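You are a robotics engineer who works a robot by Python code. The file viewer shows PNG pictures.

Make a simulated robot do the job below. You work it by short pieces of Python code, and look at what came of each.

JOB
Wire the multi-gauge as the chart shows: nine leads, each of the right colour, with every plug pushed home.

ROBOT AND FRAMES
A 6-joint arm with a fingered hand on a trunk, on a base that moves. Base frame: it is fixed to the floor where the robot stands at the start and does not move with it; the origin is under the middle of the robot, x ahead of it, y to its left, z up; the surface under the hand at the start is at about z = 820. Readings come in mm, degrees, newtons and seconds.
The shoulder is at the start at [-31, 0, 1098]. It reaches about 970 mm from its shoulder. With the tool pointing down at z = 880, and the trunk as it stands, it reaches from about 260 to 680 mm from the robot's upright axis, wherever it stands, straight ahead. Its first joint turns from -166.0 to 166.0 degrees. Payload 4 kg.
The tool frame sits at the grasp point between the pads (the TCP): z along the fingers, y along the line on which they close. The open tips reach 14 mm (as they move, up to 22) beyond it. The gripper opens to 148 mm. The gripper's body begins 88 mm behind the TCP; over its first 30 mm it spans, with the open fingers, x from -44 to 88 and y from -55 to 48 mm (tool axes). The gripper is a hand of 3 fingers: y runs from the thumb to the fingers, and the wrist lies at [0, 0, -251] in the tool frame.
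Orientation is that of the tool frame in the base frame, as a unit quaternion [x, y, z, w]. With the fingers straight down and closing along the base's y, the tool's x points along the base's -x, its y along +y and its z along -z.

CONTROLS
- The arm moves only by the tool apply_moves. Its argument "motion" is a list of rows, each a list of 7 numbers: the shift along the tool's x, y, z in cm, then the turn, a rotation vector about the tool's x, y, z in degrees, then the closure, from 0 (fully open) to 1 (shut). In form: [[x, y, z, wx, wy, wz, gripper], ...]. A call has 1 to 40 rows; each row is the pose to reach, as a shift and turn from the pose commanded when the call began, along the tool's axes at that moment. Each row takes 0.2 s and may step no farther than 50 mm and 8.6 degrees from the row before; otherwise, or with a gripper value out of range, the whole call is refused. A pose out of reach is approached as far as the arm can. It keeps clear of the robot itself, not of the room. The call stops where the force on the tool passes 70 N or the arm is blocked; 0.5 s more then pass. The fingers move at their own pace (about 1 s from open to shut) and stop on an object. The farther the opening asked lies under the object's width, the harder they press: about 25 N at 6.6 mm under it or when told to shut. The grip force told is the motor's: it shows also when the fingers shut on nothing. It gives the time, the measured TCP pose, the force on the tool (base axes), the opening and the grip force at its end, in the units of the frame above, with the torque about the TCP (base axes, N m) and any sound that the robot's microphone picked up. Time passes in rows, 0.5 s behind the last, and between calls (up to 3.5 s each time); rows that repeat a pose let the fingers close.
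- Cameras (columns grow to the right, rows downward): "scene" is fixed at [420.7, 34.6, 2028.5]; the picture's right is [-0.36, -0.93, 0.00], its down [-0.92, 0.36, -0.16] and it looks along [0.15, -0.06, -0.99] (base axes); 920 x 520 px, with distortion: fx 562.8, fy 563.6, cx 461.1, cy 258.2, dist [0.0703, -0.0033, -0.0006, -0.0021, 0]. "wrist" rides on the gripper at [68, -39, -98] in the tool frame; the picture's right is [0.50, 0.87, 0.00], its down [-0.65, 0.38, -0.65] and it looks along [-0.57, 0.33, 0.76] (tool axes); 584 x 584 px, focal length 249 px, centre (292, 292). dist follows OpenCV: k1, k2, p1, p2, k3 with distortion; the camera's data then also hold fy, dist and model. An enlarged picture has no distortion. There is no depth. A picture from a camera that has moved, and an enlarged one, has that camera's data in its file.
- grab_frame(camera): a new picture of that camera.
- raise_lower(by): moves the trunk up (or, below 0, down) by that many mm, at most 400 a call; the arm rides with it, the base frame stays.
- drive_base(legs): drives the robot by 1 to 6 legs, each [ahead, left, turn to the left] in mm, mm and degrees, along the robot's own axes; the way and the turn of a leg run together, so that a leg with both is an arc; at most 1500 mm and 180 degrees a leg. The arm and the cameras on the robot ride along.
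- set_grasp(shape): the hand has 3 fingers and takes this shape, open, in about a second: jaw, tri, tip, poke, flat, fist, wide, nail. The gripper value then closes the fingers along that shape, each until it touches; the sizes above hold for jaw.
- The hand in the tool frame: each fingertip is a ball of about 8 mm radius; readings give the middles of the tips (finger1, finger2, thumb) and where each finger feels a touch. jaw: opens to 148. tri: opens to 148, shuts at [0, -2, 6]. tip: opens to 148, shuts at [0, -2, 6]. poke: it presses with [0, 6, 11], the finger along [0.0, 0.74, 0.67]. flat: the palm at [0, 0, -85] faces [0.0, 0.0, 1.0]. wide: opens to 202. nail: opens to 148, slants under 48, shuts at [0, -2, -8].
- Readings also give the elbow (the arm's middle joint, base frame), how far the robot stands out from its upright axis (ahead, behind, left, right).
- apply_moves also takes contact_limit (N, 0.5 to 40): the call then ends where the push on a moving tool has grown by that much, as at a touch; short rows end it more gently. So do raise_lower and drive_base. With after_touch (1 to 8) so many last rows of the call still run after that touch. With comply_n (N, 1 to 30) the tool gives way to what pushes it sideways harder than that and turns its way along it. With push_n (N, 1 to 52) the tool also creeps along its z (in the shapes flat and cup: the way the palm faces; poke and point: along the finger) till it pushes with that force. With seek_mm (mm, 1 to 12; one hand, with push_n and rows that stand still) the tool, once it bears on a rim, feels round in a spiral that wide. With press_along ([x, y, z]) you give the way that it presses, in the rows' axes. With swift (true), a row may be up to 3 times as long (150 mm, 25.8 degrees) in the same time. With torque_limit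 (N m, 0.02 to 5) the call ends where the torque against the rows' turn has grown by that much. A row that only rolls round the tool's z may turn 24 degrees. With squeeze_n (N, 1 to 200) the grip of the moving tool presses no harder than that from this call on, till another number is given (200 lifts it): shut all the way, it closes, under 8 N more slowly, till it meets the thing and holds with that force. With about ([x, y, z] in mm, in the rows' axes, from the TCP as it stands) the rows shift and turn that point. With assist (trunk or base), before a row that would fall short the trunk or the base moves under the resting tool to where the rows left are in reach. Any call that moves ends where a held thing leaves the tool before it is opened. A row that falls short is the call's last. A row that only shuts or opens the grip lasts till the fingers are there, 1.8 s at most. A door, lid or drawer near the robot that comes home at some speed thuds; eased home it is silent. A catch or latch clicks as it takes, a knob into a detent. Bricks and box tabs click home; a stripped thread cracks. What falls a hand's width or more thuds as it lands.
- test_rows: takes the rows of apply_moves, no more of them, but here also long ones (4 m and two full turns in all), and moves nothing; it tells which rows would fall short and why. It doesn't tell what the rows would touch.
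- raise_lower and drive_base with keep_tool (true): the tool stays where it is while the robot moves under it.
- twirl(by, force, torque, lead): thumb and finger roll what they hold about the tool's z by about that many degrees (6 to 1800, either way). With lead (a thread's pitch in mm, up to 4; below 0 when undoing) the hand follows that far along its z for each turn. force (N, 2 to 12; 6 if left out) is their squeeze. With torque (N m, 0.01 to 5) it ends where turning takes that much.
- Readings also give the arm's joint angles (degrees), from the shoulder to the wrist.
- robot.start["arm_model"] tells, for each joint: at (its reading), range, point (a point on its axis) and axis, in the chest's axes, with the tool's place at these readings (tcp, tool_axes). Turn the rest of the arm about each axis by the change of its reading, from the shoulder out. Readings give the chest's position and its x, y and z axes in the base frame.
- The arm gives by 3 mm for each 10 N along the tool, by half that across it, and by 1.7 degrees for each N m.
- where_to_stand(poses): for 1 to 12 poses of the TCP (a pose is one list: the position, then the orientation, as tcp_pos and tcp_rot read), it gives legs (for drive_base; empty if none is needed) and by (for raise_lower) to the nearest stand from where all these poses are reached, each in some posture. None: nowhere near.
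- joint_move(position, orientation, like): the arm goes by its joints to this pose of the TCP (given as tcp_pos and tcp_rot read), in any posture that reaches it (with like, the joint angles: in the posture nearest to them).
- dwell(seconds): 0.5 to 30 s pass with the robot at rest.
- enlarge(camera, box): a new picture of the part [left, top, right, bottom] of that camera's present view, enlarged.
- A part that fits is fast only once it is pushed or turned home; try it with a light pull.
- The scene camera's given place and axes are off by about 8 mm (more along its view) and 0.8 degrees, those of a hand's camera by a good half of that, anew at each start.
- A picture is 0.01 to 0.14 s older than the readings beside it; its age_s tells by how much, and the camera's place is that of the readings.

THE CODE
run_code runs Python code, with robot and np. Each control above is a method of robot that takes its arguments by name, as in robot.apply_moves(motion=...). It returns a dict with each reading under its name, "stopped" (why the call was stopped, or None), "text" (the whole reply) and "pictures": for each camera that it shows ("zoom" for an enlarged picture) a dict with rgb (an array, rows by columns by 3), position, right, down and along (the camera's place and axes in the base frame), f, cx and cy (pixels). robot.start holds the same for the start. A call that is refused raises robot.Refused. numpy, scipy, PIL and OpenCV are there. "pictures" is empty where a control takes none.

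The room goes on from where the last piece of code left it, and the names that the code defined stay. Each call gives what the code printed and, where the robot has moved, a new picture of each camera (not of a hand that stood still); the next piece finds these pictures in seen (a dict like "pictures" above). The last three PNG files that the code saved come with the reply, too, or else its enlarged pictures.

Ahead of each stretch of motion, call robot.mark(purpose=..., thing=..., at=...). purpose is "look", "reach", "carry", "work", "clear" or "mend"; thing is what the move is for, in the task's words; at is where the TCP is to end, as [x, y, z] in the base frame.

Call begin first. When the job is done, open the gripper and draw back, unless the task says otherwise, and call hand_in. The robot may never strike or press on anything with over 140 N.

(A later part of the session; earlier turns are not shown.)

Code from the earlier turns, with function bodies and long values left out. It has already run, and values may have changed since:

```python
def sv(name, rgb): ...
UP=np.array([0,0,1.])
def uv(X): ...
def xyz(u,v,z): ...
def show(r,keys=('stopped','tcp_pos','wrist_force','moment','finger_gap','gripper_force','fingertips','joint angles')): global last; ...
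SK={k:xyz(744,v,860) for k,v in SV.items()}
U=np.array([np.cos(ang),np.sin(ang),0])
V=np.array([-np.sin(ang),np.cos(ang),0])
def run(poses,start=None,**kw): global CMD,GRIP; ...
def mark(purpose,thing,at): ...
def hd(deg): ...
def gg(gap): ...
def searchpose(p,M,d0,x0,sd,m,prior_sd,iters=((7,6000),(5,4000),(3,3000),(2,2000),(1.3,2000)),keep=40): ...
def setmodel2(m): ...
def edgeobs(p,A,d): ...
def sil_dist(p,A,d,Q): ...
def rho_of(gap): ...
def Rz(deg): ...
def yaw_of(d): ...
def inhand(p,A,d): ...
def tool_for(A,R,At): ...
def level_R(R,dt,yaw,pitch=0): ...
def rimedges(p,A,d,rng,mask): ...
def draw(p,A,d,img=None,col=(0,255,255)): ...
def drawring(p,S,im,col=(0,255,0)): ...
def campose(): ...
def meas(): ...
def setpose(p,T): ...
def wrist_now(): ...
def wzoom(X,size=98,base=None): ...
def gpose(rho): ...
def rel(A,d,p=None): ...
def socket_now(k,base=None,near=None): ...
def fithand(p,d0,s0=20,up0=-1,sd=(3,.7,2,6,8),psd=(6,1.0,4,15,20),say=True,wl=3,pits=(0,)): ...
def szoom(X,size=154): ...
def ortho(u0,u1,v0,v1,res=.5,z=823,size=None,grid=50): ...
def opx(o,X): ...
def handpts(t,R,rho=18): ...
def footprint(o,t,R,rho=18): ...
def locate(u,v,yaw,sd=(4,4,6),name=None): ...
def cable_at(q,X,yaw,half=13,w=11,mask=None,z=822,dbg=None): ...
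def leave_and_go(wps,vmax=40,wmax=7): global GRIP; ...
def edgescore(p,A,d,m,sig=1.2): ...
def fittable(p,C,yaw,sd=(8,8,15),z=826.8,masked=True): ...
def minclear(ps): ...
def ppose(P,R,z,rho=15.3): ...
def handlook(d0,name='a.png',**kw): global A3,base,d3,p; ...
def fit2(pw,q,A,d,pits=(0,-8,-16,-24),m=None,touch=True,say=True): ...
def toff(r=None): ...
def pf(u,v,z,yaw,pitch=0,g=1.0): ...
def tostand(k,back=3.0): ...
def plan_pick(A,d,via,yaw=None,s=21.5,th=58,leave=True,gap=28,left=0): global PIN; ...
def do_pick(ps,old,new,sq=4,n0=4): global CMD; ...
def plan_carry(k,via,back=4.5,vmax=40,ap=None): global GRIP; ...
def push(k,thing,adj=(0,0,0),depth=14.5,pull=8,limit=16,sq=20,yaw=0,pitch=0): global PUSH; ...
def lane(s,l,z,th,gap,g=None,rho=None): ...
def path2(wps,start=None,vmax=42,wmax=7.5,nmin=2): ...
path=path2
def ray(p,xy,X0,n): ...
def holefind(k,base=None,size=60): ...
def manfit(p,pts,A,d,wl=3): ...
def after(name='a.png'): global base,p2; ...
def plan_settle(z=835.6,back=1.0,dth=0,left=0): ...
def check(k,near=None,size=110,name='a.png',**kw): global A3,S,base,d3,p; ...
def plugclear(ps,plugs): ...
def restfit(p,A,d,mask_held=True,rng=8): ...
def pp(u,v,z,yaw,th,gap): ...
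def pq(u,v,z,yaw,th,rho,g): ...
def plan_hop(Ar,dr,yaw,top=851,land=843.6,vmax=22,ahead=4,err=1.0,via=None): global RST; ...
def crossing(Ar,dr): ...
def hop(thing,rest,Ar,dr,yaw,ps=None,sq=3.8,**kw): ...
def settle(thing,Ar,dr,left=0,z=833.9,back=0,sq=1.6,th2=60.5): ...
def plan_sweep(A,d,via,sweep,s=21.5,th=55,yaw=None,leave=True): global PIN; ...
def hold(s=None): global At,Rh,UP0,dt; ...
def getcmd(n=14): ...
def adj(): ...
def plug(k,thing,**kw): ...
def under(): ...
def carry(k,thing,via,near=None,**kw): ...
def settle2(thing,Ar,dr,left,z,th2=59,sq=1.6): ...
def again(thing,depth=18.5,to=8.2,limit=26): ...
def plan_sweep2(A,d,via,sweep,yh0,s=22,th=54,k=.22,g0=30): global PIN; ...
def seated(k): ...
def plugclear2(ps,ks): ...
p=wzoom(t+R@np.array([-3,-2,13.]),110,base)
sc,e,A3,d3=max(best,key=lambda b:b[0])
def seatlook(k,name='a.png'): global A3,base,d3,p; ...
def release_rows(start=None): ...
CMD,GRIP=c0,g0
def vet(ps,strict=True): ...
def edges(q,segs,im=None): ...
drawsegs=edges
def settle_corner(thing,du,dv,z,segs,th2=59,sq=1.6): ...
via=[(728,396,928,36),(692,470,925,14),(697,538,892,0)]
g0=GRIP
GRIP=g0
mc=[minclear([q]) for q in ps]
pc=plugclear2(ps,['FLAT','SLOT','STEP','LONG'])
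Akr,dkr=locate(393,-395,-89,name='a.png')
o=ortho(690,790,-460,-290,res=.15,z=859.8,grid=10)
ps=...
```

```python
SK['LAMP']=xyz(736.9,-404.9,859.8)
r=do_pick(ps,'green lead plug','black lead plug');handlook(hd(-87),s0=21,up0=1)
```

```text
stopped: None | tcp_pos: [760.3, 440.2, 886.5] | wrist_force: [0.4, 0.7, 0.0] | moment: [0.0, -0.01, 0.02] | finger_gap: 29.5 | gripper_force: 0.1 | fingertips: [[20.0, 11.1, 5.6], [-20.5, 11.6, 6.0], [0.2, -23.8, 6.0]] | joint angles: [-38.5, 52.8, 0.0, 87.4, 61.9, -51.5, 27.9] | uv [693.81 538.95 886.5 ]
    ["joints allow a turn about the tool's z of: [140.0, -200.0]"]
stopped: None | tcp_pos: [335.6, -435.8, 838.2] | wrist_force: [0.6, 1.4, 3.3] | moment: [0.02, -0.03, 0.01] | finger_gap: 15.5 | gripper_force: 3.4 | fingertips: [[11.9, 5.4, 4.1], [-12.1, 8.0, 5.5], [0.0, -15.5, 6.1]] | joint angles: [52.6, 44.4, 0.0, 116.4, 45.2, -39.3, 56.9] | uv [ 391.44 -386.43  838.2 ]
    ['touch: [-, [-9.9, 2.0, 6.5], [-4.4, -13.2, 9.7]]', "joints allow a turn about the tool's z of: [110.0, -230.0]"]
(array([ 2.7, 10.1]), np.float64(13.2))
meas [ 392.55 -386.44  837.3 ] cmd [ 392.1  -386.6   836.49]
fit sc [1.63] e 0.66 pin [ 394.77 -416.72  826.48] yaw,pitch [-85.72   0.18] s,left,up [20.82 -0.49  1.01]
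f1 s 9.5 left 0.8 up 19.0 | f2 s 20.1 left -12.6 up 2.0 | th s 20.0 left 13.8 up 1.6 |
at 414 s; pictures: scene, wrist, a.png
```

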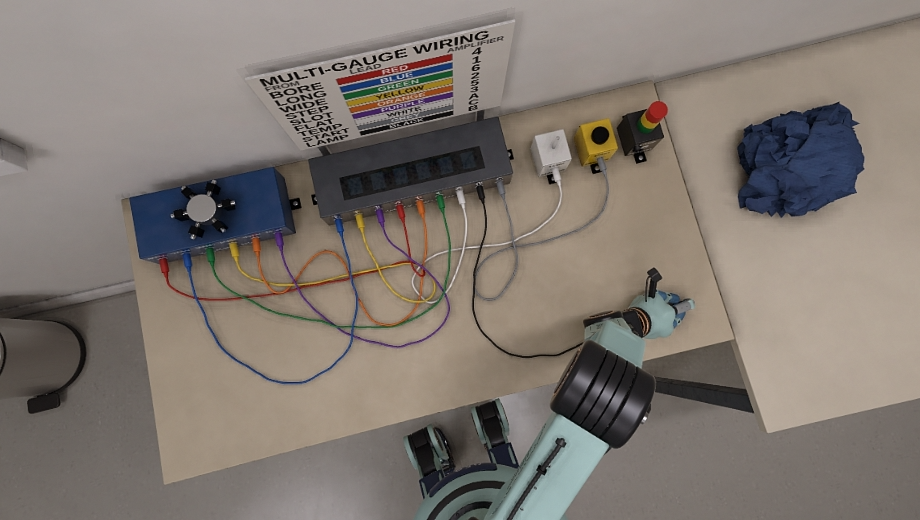

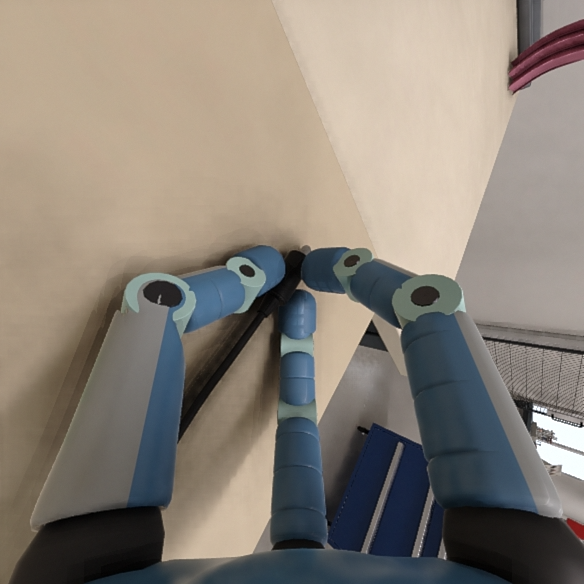

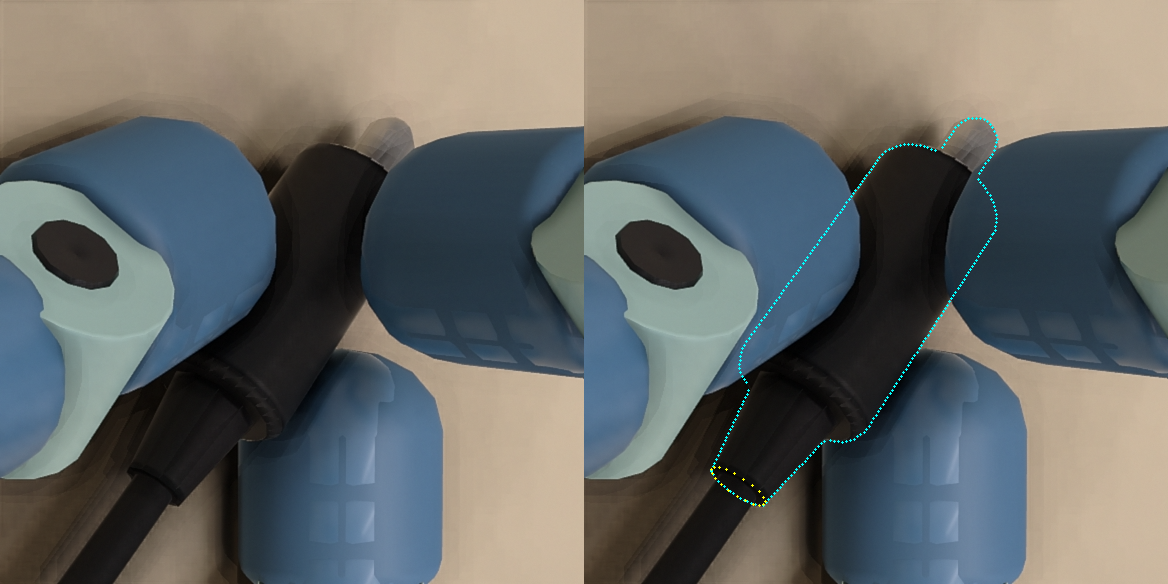

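```python
ps=path([pq(440,-368,828,-74,54,15,GRIP),pq(505,-316,828,-55,54,15,GRIP),pq(553,-260,827.4,-42,54,15,GRIP)],start=CMD,vmax=26,wmax=6);vet(ps)
mark('carry','black lead plug, toward the TEMP box corner',ps[-1][0]);r=run(ps,start=CMD,squeeze_n=3.4);print(toff());PIN=(553,-260,-42,54)
handlook(hd(-42),s0=20,up0=1)
```

```text
rows 10 max dq 6.9 err 0.0 q range [ 45.  42.   0. 116.  -1. -43.  58.] [ 52.  44.   0. 120.  42. -39.  71.] clear 165.9
stopped: None | tcp_pos: [513.6, -332.6, 839.6] | wrist_force: [0.0, 1.0, 0.2] | moment: [-0.01, 0.02, 0.01] | finger_gap: 14.5 | gripper_force: 3.1 | fingertips: [[9.5, 6.2, 4.1], [-11.6, 8.3, 6.6], [0.0, -15.5, 6.1]] | joint angles: [44.6, 42.3, 0.0, 120.3, -0.4, -42.8, 70.0] | uv [ 553.85 -260.11  839.6 ]
    ['touch: [-, [-10.1, 2.2, 5.6], [-4.1, -10.4, 6.5]]', "joints allow a turn about the tool's z of: [100.0, -240.0]"]
(array([1.4, 2.7]), np.float64(13.2))
meas [ 554.43 -258.99  837.87] cmd [ 552.44 -259.95  836.99]
fit sc [1.69] e 0.65 pin [ 577.59 -279.    826.14] yaw,pitch [-40.9   -0.72] s,left,up [20.43 -0.35  0.66]
f1 s 11.1 left -1.1 up 18.2 | f2 s 19.2 left -12.8 up 2.3 | th s 20.2 left 13.7 up 1.9 |
at 416 s; pictures: scene, wrist, a.png
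```

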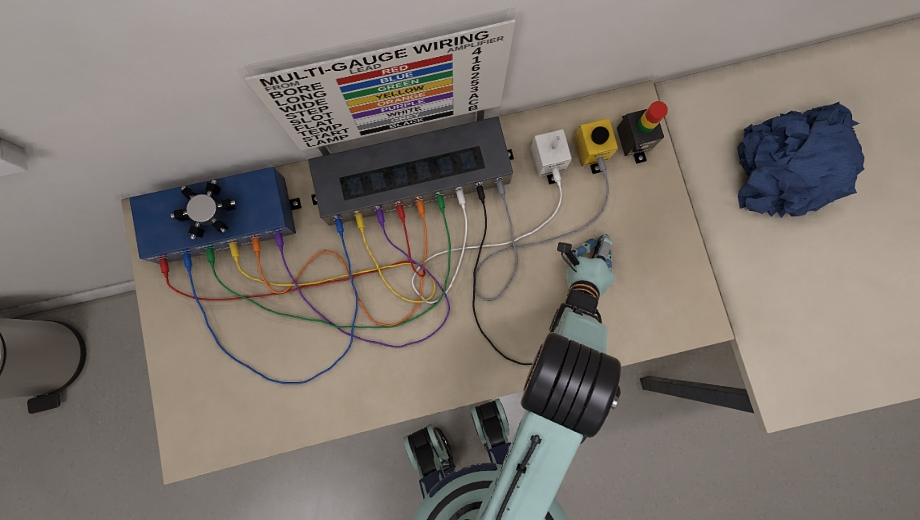

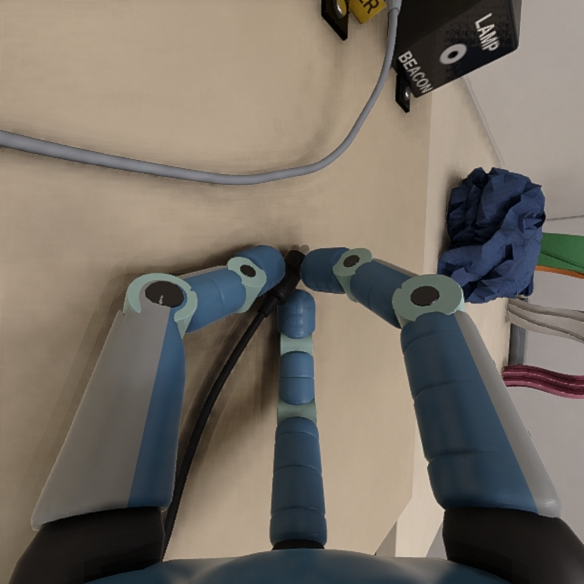

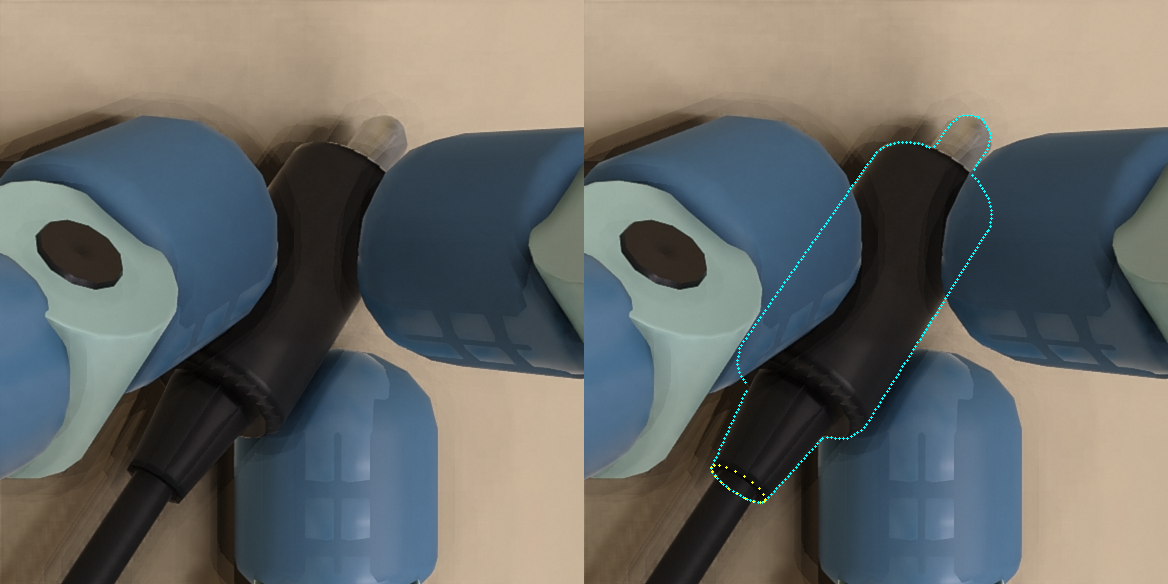

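```python
CR=np.array([735.6,-174.0]);y=-43;g=GRIP
w=[pq(560,-257,841,-42,54,15,g),pq(622,-226,886,-41,54,15,g),pq(695,-186,913,-42,54,15,g),pq(CR[0]-2,CR[1]+.5,911,y,54,15,g)]
p0=pq(553,-260,826.3,-42,54,15,g)
ps=[p0]+path(w,start=p0[:2],vmax=32,wmax=5)+[pq(*CR,906.8,y,54,15,g),pq(*CR,904.2,y,54,15,g)];vet(ps)
mc=[minclear([q]) for q in ps];print(mc,plugclear2(ps,['TEMP','C','START']))
if min(mc[:-2])>5:
    mark('carry','black lead plug, rest it on the TEMP box corner for a deeper grip',ps[-1][0]);r=run(ps,start=CMD,squeeze_n=3.3);print(toff());RST=(CR[0],CR[1],y,54)
    handlook(hd(-42),name='b.png',s0=20,up0=1,pits=(0,6),sd=(3,.7,2,7,6))
    ct=[((736.6,-173.3,895.6),(736.6,-223,895.6)),((736.6,-173.3,895.6),(786,-173.3,895.6)),((736.6,-173.3,895.6),(736.6,-173.3,845))]
    sv('b.png',np.hstack([p['rgb'],drawsegs(p,ct,draw(p,A3,d3))]))
    t,R=p['tool'];print([np.round(uv(t+R@np.array(T)),1) for T in last['fingertips']])
```

```text
rows 12 max dq 9.9 err 0.0 q range [ 26.  34.   0.  98.  -1. -43.  34.] [ 45.  43.   0. 120.  48. -22.  71.] clear 0.6
[165.9, 159.8, 140.2, 116.4, 92.4, 69.2, 46.2, 22.2, 8.7, 7.2, 3.0, 0.6] 33.0
stopped: None | tcp_pos: [706.8, -271.4, 915.0] | wrist_force: [1.0, 0.6, 0.5] | moment: [0.03, -0.03, -0.03] | finger_gap: 14.4 | gripper_force: 3.0 | fingertips: [[9.5, 6.2, 4.1], [-11.6, 8.3, 6.6], [-0.1, -14.1, 5.8]] | joint angles: [26.1, 39.6, 0.0, 97.1, 47.3, -21.9, 34.7] | uv [ 737.   -173.35  915.  ]
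    ['touch: [-, [-10.2, 2.6, 6.0], [-3.6, -9.9, 7.4]]', "joints allow a turn about the tool's z of: [140.0, -200.0]"]
(array([1.8, 4.7]), np.float64(12.6))
meas [ 737.43 -173.8   914.06] cmd [ 735.05 -173.94  913.79]
fit sc [1.67 1.67] e 0.77 pin [ 760.48 -194.26  904.28] yaw,pitch [-41.4    3.52] s,left,up [20.69 -0.54  0.03]
f1 s 10.0 left -1.0 up 17.7 | f2 s 19.4 left -12.6 up 2.4 | th s 20.2 left 12.6 up 2.9 | 
[array([ 744.2, -181.2,  920.8]), array([ 730.2, -184.4,  904.9]), array([ 746.2, -164.9,  905.3])]
at 419 s; pictures: scene, wrist, b.png
```

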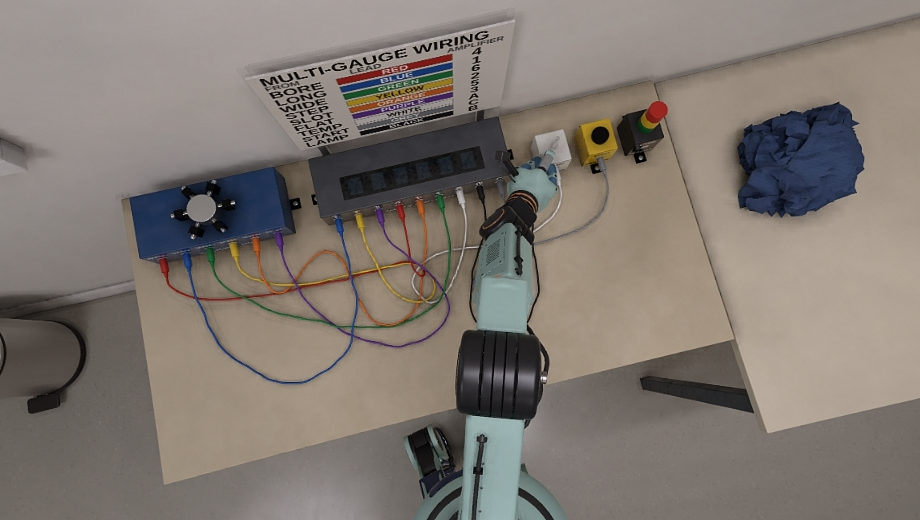

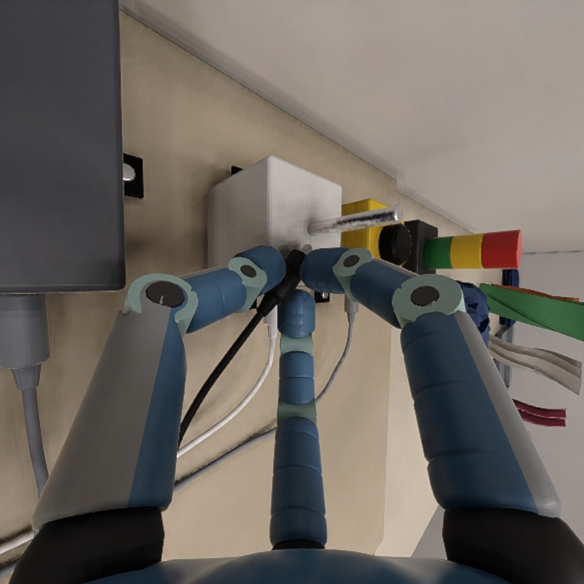

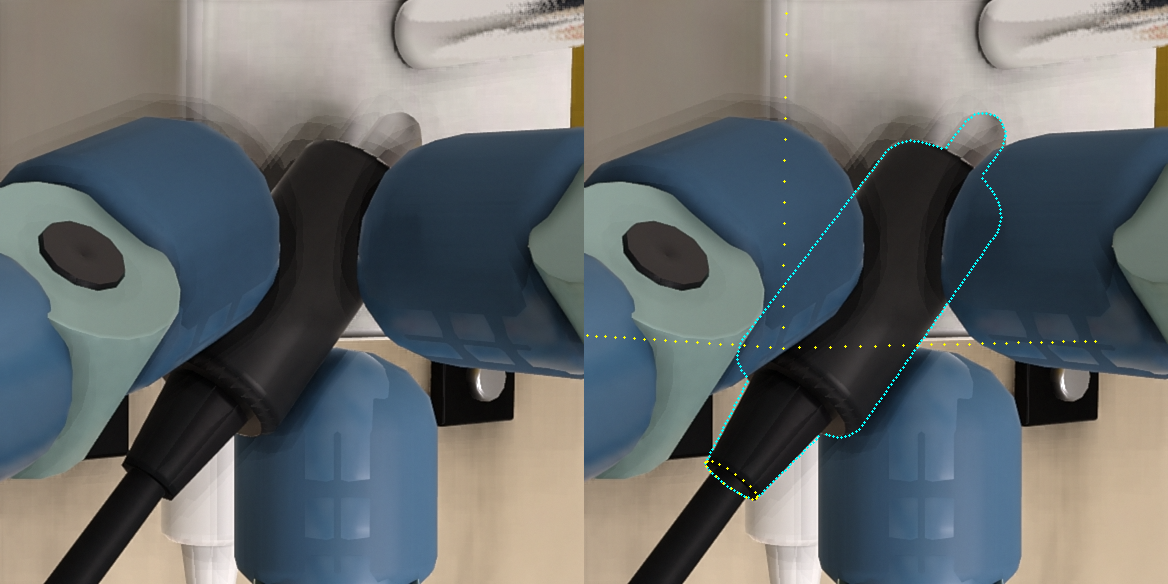

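```python
settle_corner('black lead plug',-1.5,0,897.4,ct)
```

```text
stopped: None | tcp_pos: [702.7, -272.9, 908.6] | wrist_force: [-2.3, 0.1, 3.0] | moment: [-0.03, 0.0, -0.02] | finger_gap: 14.7 | gripper_force: 1.1 | fingertips: [[12.0, 7.0, 5.2], [-11.5, 9.7, 5.4], [-0.1, -15.1, 5.9]] | joint angles: [25.3, 41.1, 0.0, 99.9, 38.8, -30.6, 44.3] | uv [ 733.14 -175.39  908.6 ]
    ['touch: [[8.7, 6.2, 13.1], [-9.0, 4.5, 6.5], [-3.0, -8.9, 6.3]]', "joints allow a turn about the tool's z of: [130.0, -210.0]"]
(array([ 1.7, -0.1]), np.float64(13.6))
meas [ 733.34 -174.49  908.6 ] cmd [ 732.94 -173.37  906.91]
fit sc [1.79 1.8  1.81] e 0.55 pin [ 756.25 -195.31  907.57] yaw,pitch [-41.3   11.17] s,left,up [21.49 -0.94  4.18]
f1 s 7.2 left -0.3 up 13.8 | f2 s 20.3 left -13.4 up -0.9 | th s 20.6 left 13.9 up -2.2 | 
[array([ 741.5, -182.7,  917.8]), array([ 725.4, -186. ,  900.9]), array([ 743.3, -165.5,  899.6])] under 1.5307174712498774
at 420 s; pictures: scene, wrist, a.png
```

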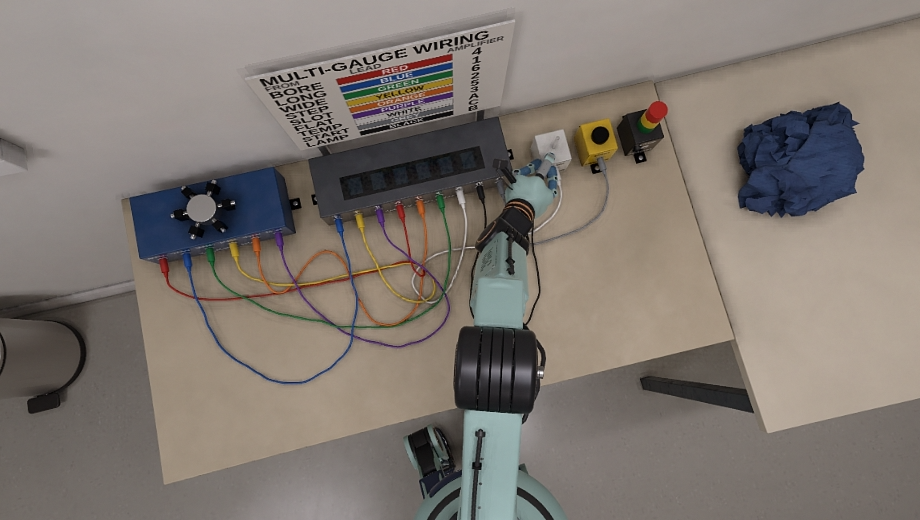

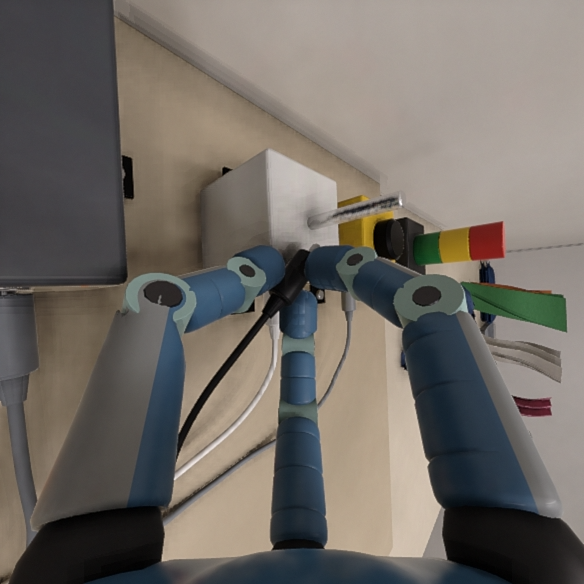

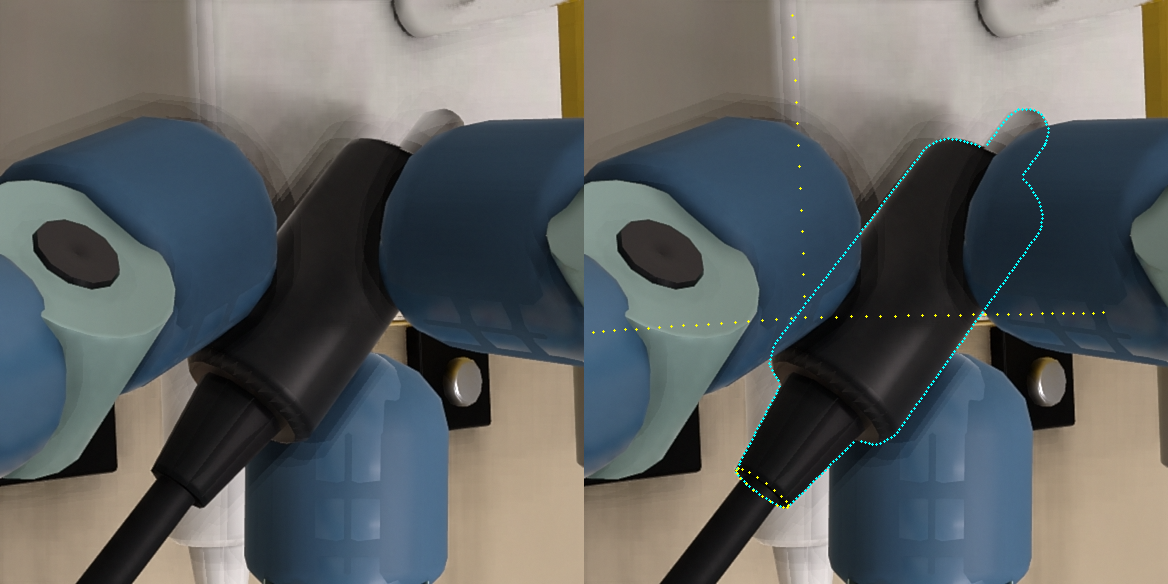

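```python
u,v,yaw,th=RST;ps=[pq(u-1.5+2.4,v+.5,897.0,yaw,59,15,GRIP),pq(u-1.5+2.9,v+.6,895.8,yaw,59,15,GRIP),pq(u-1.5+2.9,v+.6,895.0,yaw,59,15,GRIP)]
mark('work','black lead plug, slide the fingers lower on it',ps[-1][0]);r=run(ps,start=CMD,squeeze_n=1.6);print(toff())
handlook(d3*[1,1,0]/np.hypot(*d3[:2]),s0=21,up0=6,sd=(3,.7,2.5,6,6),pits=(0,6,12))
sv('a.png',np.hstack([p['rgb'],drawsegs(p,ct,draw(p,A3,d3))]))
t,R=p['tool'];print([np.round(uv(t+R@np.array(T)),1) for T in last['fingertips']],'under',under())
```

```text
stopped: None | tcp_pos: [707.0, -271.3, 905.8] | wrist_force: [0.0, 0.5, 2.6] | moment: [-0.02, 0.03, 0.01] | finger_gap: 15.2 | gripper_force: 2.1 | fingertips: [[13.2, 7.4, 4.4], [-12.3, 6.8, 5.0], [-0.1, -15.1, 5.9]] | joint angles: [25.1, 41.8, 0.0, 99.2, 39.0, -30.6, 44.1] | uv [ 737.19 -173.22  905.8 ]
    ['touch: [[8.0, 5.0, 8.7], [-8.0, 3.2, 4.0], [-0.5, -7.3, 3.9]]', "joints allow a turn about the tool's z of: [130.0, -210.0]"]
(array([-5.8, -6.6]), np.float64(12.5))
meas [ 736.97 -173.07  904.92] cmd [ 735.84 -172.77  904.51]
fit sc [1.85 1.85 1.86] e 0.64 pin [ 759.48 -192.93  902.1 ] yaw,pitch [-41.28  -0.03] s,left,up [19.87 -0.56  9.2 ]
f1 s 8.7 left -0.5 up 13.5 | f2 s 20.0 left -11.6 up -6.5 | th s 18.7 left 13.4 up -6.2 | 
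[array([ 745.3, -181.1,  915.7]), array([ 729.5, -182. ,  895.6]), array([ 746.9, -164. ,  895.9])] under 6.353979274535446
at 421 s; pictures: scene, wrist, a.png
```

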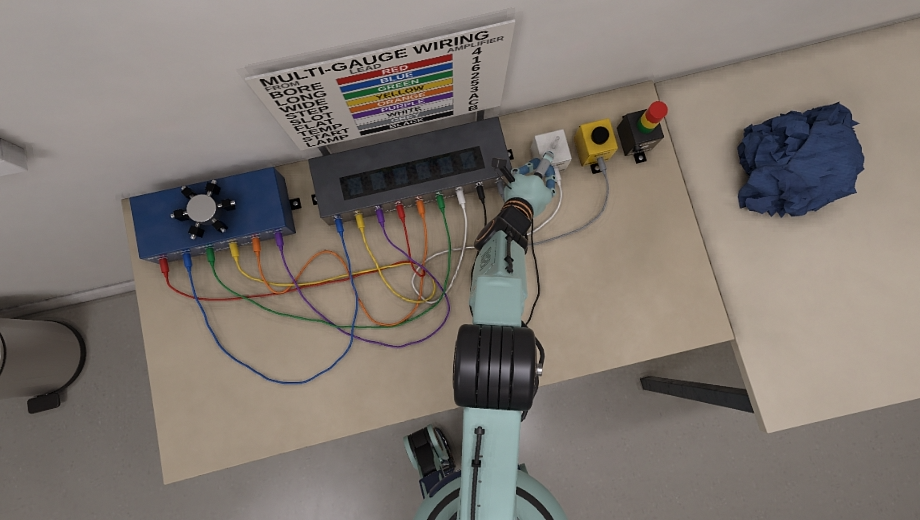

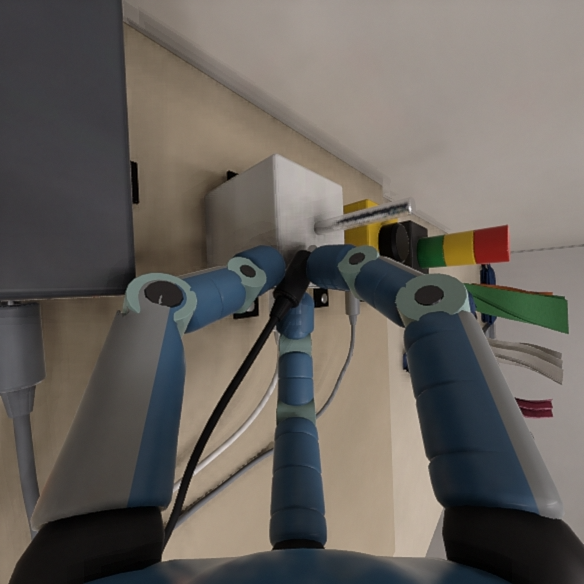

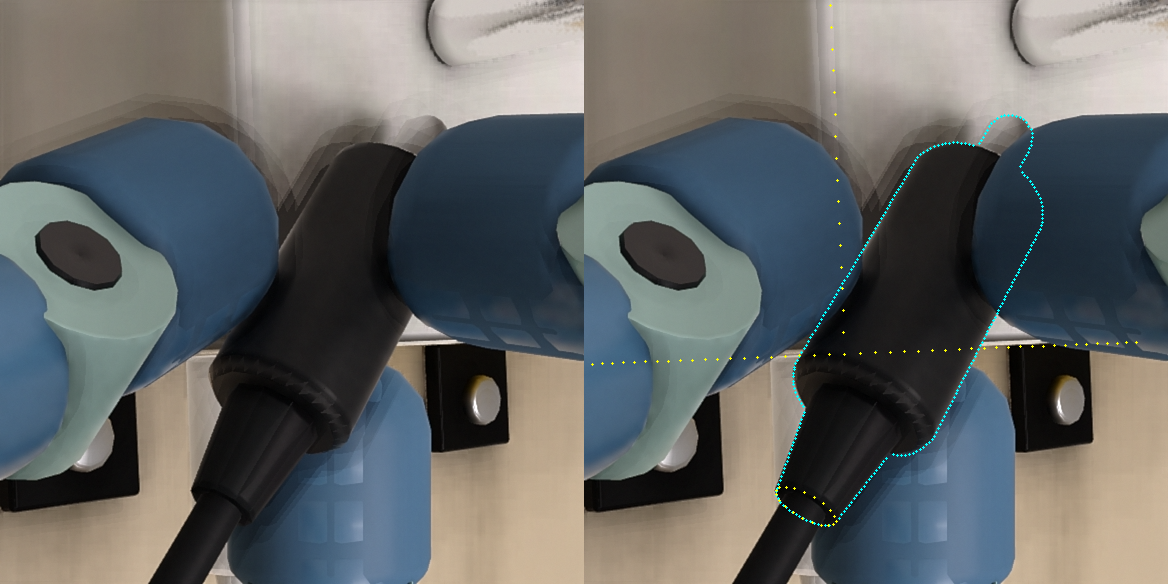

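```python
via=[(726,-200,925,-36),(690,-310,920,-14),(697,-404,892,0)]
g0=GRIP;ps=plan_carry('LAMP',via,back=5.5);vet(ps,False);GRIP=g0
mc=[minclear([q]) for q in ps];pc=plugclear2(ps,['TEMP','START','C']);print(mc,pc)
if min(mc[3:])>5 and pc>5: carry('LAMP','black lead plug to the LAMP socket',via,near=None,back=5.5)
```

```text
s 19.0 under 6.4 rt 73
rows 13 max dq 18.6 err 0.0 q range [ 25.  40.   0.  53. -73. -59.  43.] [ 63.  74.   0. 111.  40. -30. 114.] clear -4.4
[-4.4, -3.9, 8.4, 12.8, 21.0, 35.3, 47.4, 54.0, 53.4, 50.9, 43.2, 27.6, 17.9] 25.8
s 19.0 under 6.4 rt 73
rows 13 max dq 18.6 err 0.0 q range [ 25.  40.   0.  53. -73. -59.  43.] [ 63.  74.   0. 111.  40. -30. 114.] clear -4.4
stopped: None | tcp_pos: [637.5, -497.5, 860.5] | wrist_force: [-0.4, 0.0, 0.2] | moment: [-0.04, 0.01, 0.02] | finger_gap: 14.1 | gripper_force: 9.7 | fingertips: [[9.6, 5.9, 4.7], [-11.4, 7.2, 4.7], [0.3, -13.6, 4.4]] | joint angles: [60.6, 74.2, 0.0, 53.4, -72.8, -56.8, 113.6] | uv [ 698.91 -406.74  860.5 ]
    ['touch: [[5.6, 4.3, 5.9], [-7.1, 3.0, 3.9], [-0.2, -8.0, 4.0]]', "joints allow a turn about the tool's z of: [50.0, -280.0]"]
(array([-4.7, -5.3]), np.float64(11.9))
meas [ 699.88 -405.45  860.45] cmd [ 699.85 -405.41  862.63]
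sc [1.72 1.72 1.72 1.72 1.72 1.72 1.71 1.7  1.63 1.55 1.47 1.29] e 0.59 yaw,pitch 0.8 5.0
f1 s 12.1 left -1.3 up 10.6 | f2 s 18.8 left -12.0 up -6.2 | th s 18.7 left 11.8 up -5.3 | 
hole LAMP [ 736.9  -404.94  859.26] shift [ 0.   -0.04 -0.54] area mm2 26.8
pin - socket [-6.54  0.33  1.93]
at 425 s; pictures: scene, wrist, c.png
```

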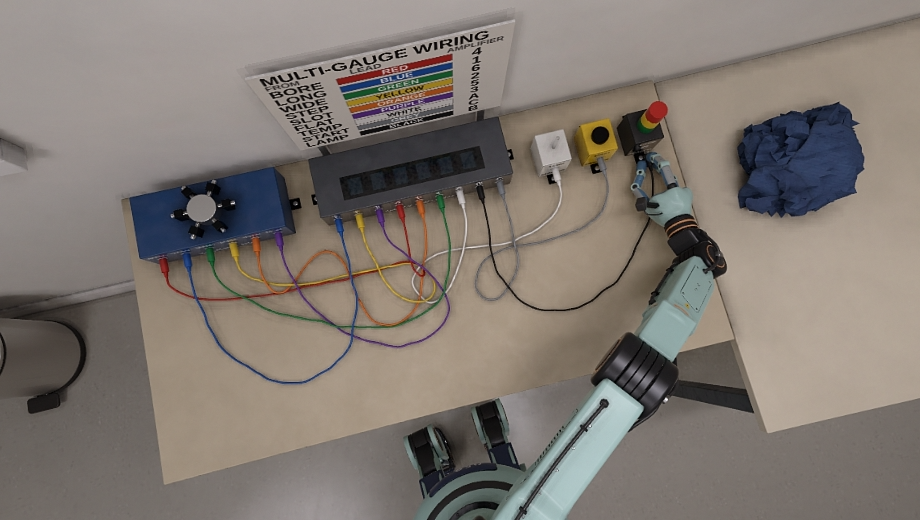

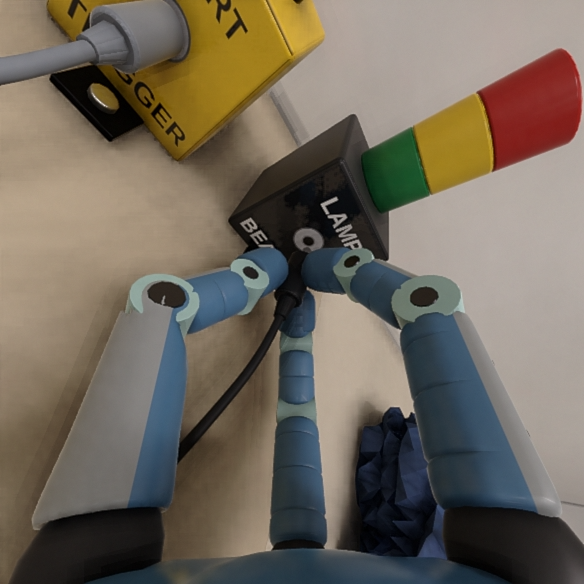

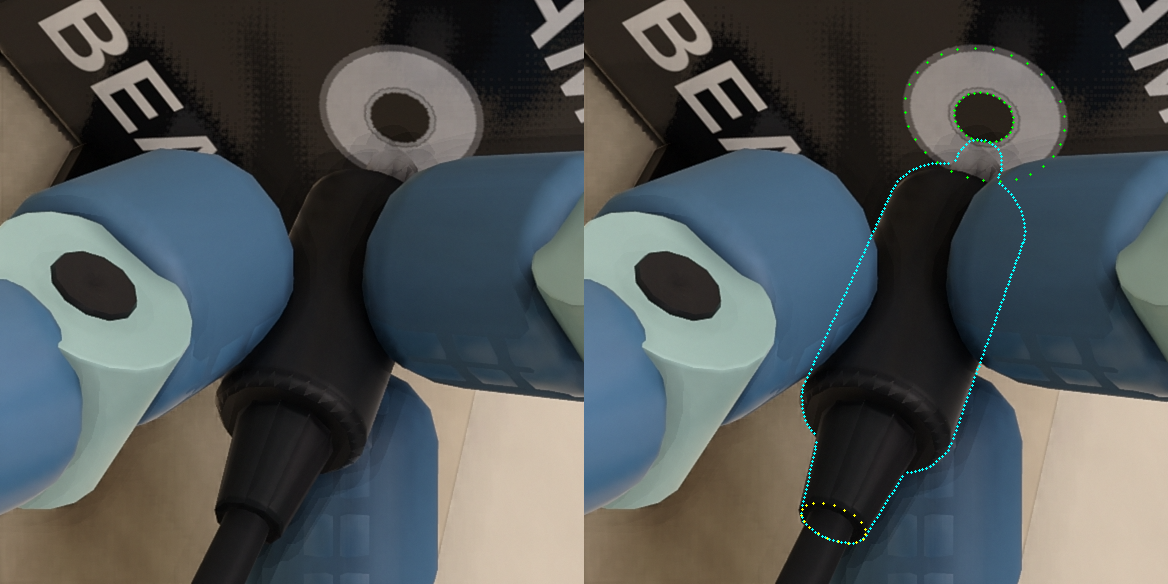

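```python
r=plug('LAMP','black lead plug into the LAMP socket',depth=17.5,pull=9.8,limit=25,yaw=.5,pitch=1.0)
```

```text
stopped: None | tcp_pos: [654.8, -498.7, 863.4] | wrist_force: [2.1, -1.7, 0.5] | moment: [0.01, -0.05, -0.04] | finger_gap: 15.9 | gripper_force: 19.7 | fingertips: [[9.6, 5.9, 4.7], [-9.9, 6.6, 4.0], [-0.3, -11.6, 4.8]] | joint angles: [59.3, 74.0, 0.0, 49.9, -78.2, -52.4, 120.0] | uv [ 716.21 -405.59  863.4 ]
    ['mean force: [1.71, -2.03, -0.09]', 'touch: [[5.3, 4.0, 5.9], [-6.9, 4.2, 4.3], [-1.1, -7.5, 3.6]]', "joints allow a turn about the tool's z of: [50.0, -290.0]", 'heard: snap']
force uvz [ 2.31 -1.4   0.5 ] (array([-4.9, -4.9]), np.float64(10.3))
pin - socket [9.17 1.59 1.56] e 0.76 meas-cmd [2.75 0.51 0.09]
SNAP
at 428 s; pictures: scene, wrist, a.png, map.png
```

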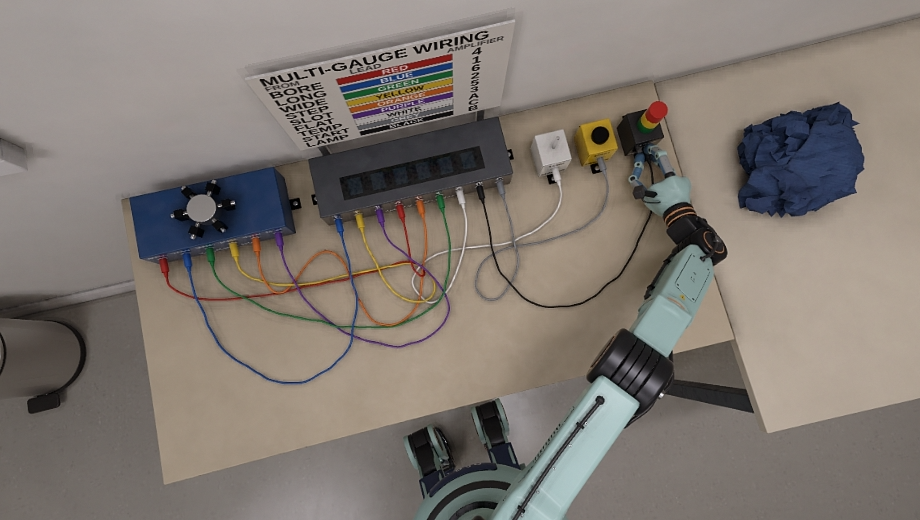

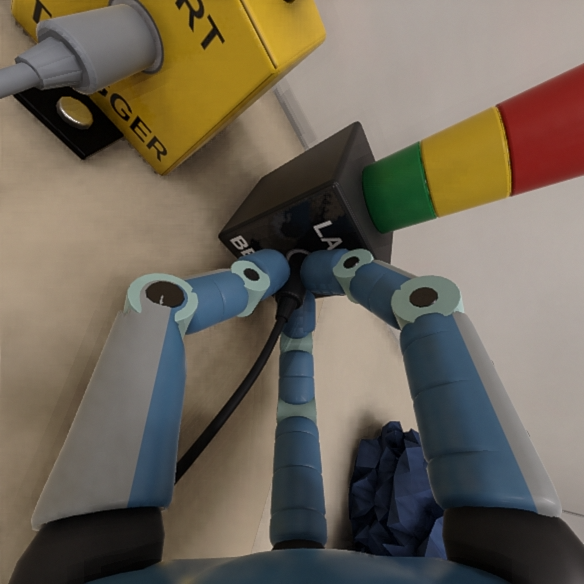

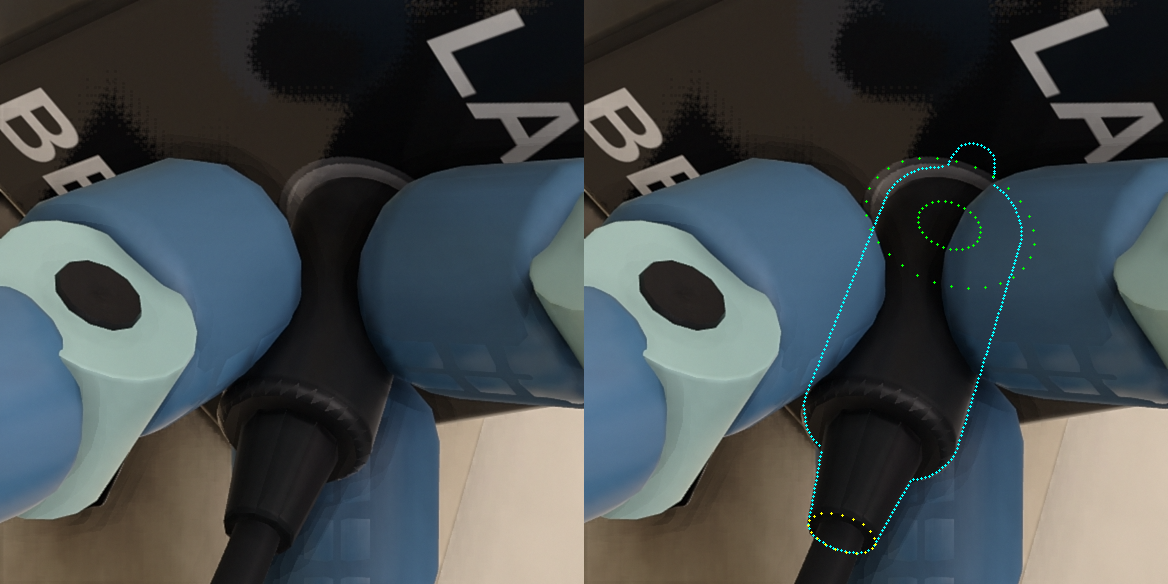

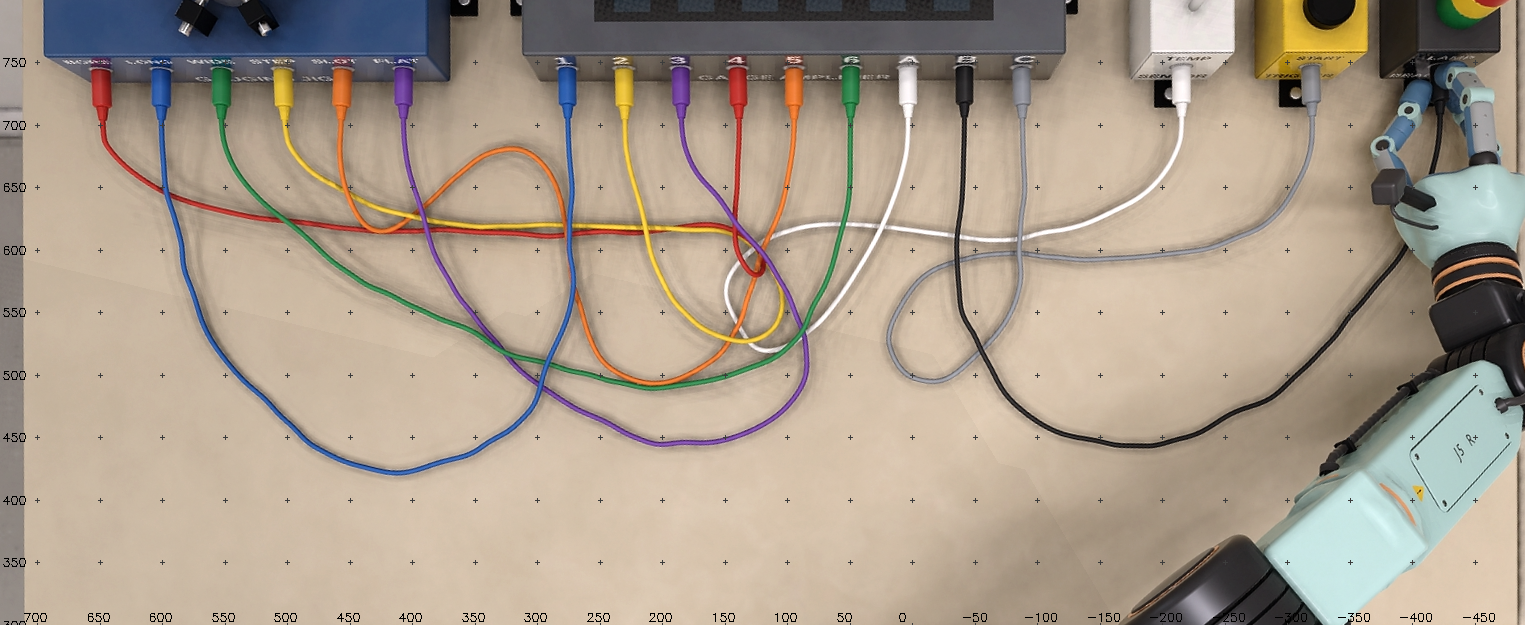

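```python
t,R=CMD
ps=leave_and_go([(t-U*70+UP*75+V*8,R,gg(60)),(t-U*150+UP*140+V*45,R,0.0)]);vet(ps)
print([minclear([q]) for q in ps],plugclear2(ps[3:],['LAMP','START']))
mark('clear','black lead plug',ps[-1][0]);r=run(ps,start=CMD)
def strip(v0,v1): return ortho(680,765,v0,v1,res=.25,z=859.8,grid=10)['im']
a_=strip(350,680);b_=strip(-120,310);c_=strip(-460,-130)
W=max(x.shape[1] for x in (a_,b_,c_));sv('a.png',np.vstack([np.pad(x,((0,6),(0,W-x.shape[1]),(0,0))) for x in (a_,b_,c_)]))
z=robot.enlarge(camera='scene',box=[240,5,530,170])['pictures']['zoom'];sv('b.png',z['rgb'])
```

```text
rows 10 max dq 8.0 err 0.0 q range [ 59.  43.   0.  50. -79. -63. 107.] [ 71.  74.   0.  93. -78. -52. 120.] clear -1.8
[-1.8, -0.4, 3.3, 13.1, 48.0, 72.7, 96.0, 120.8, 143.3, 155.7] 9.0
stopped: None | tcp_pos: [511.3, -434.6, 1002.6] | wrist_force: [0.1, -0.3, 0.3] | moment: [0.03, -0.03, 0.03] | finger_gap: 137.1 | gripper_force: 0.0 | fingertips: [[70.1, 40.7, 5.7], [-69.1, 40.1, 5.9], [0.5, -80.6, 6.7]] | joint angles: [70.6, 43.3, 0.0, 93.0, -79.0, -63.4, 107.7] | uv [ 565.36 -361.48 1002.6 ]
    ["joints allow a turn about the tool's z of: [60.0, -280.0]"]
at 430 s; pictures: scene, wrist, a.png, b.png
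```

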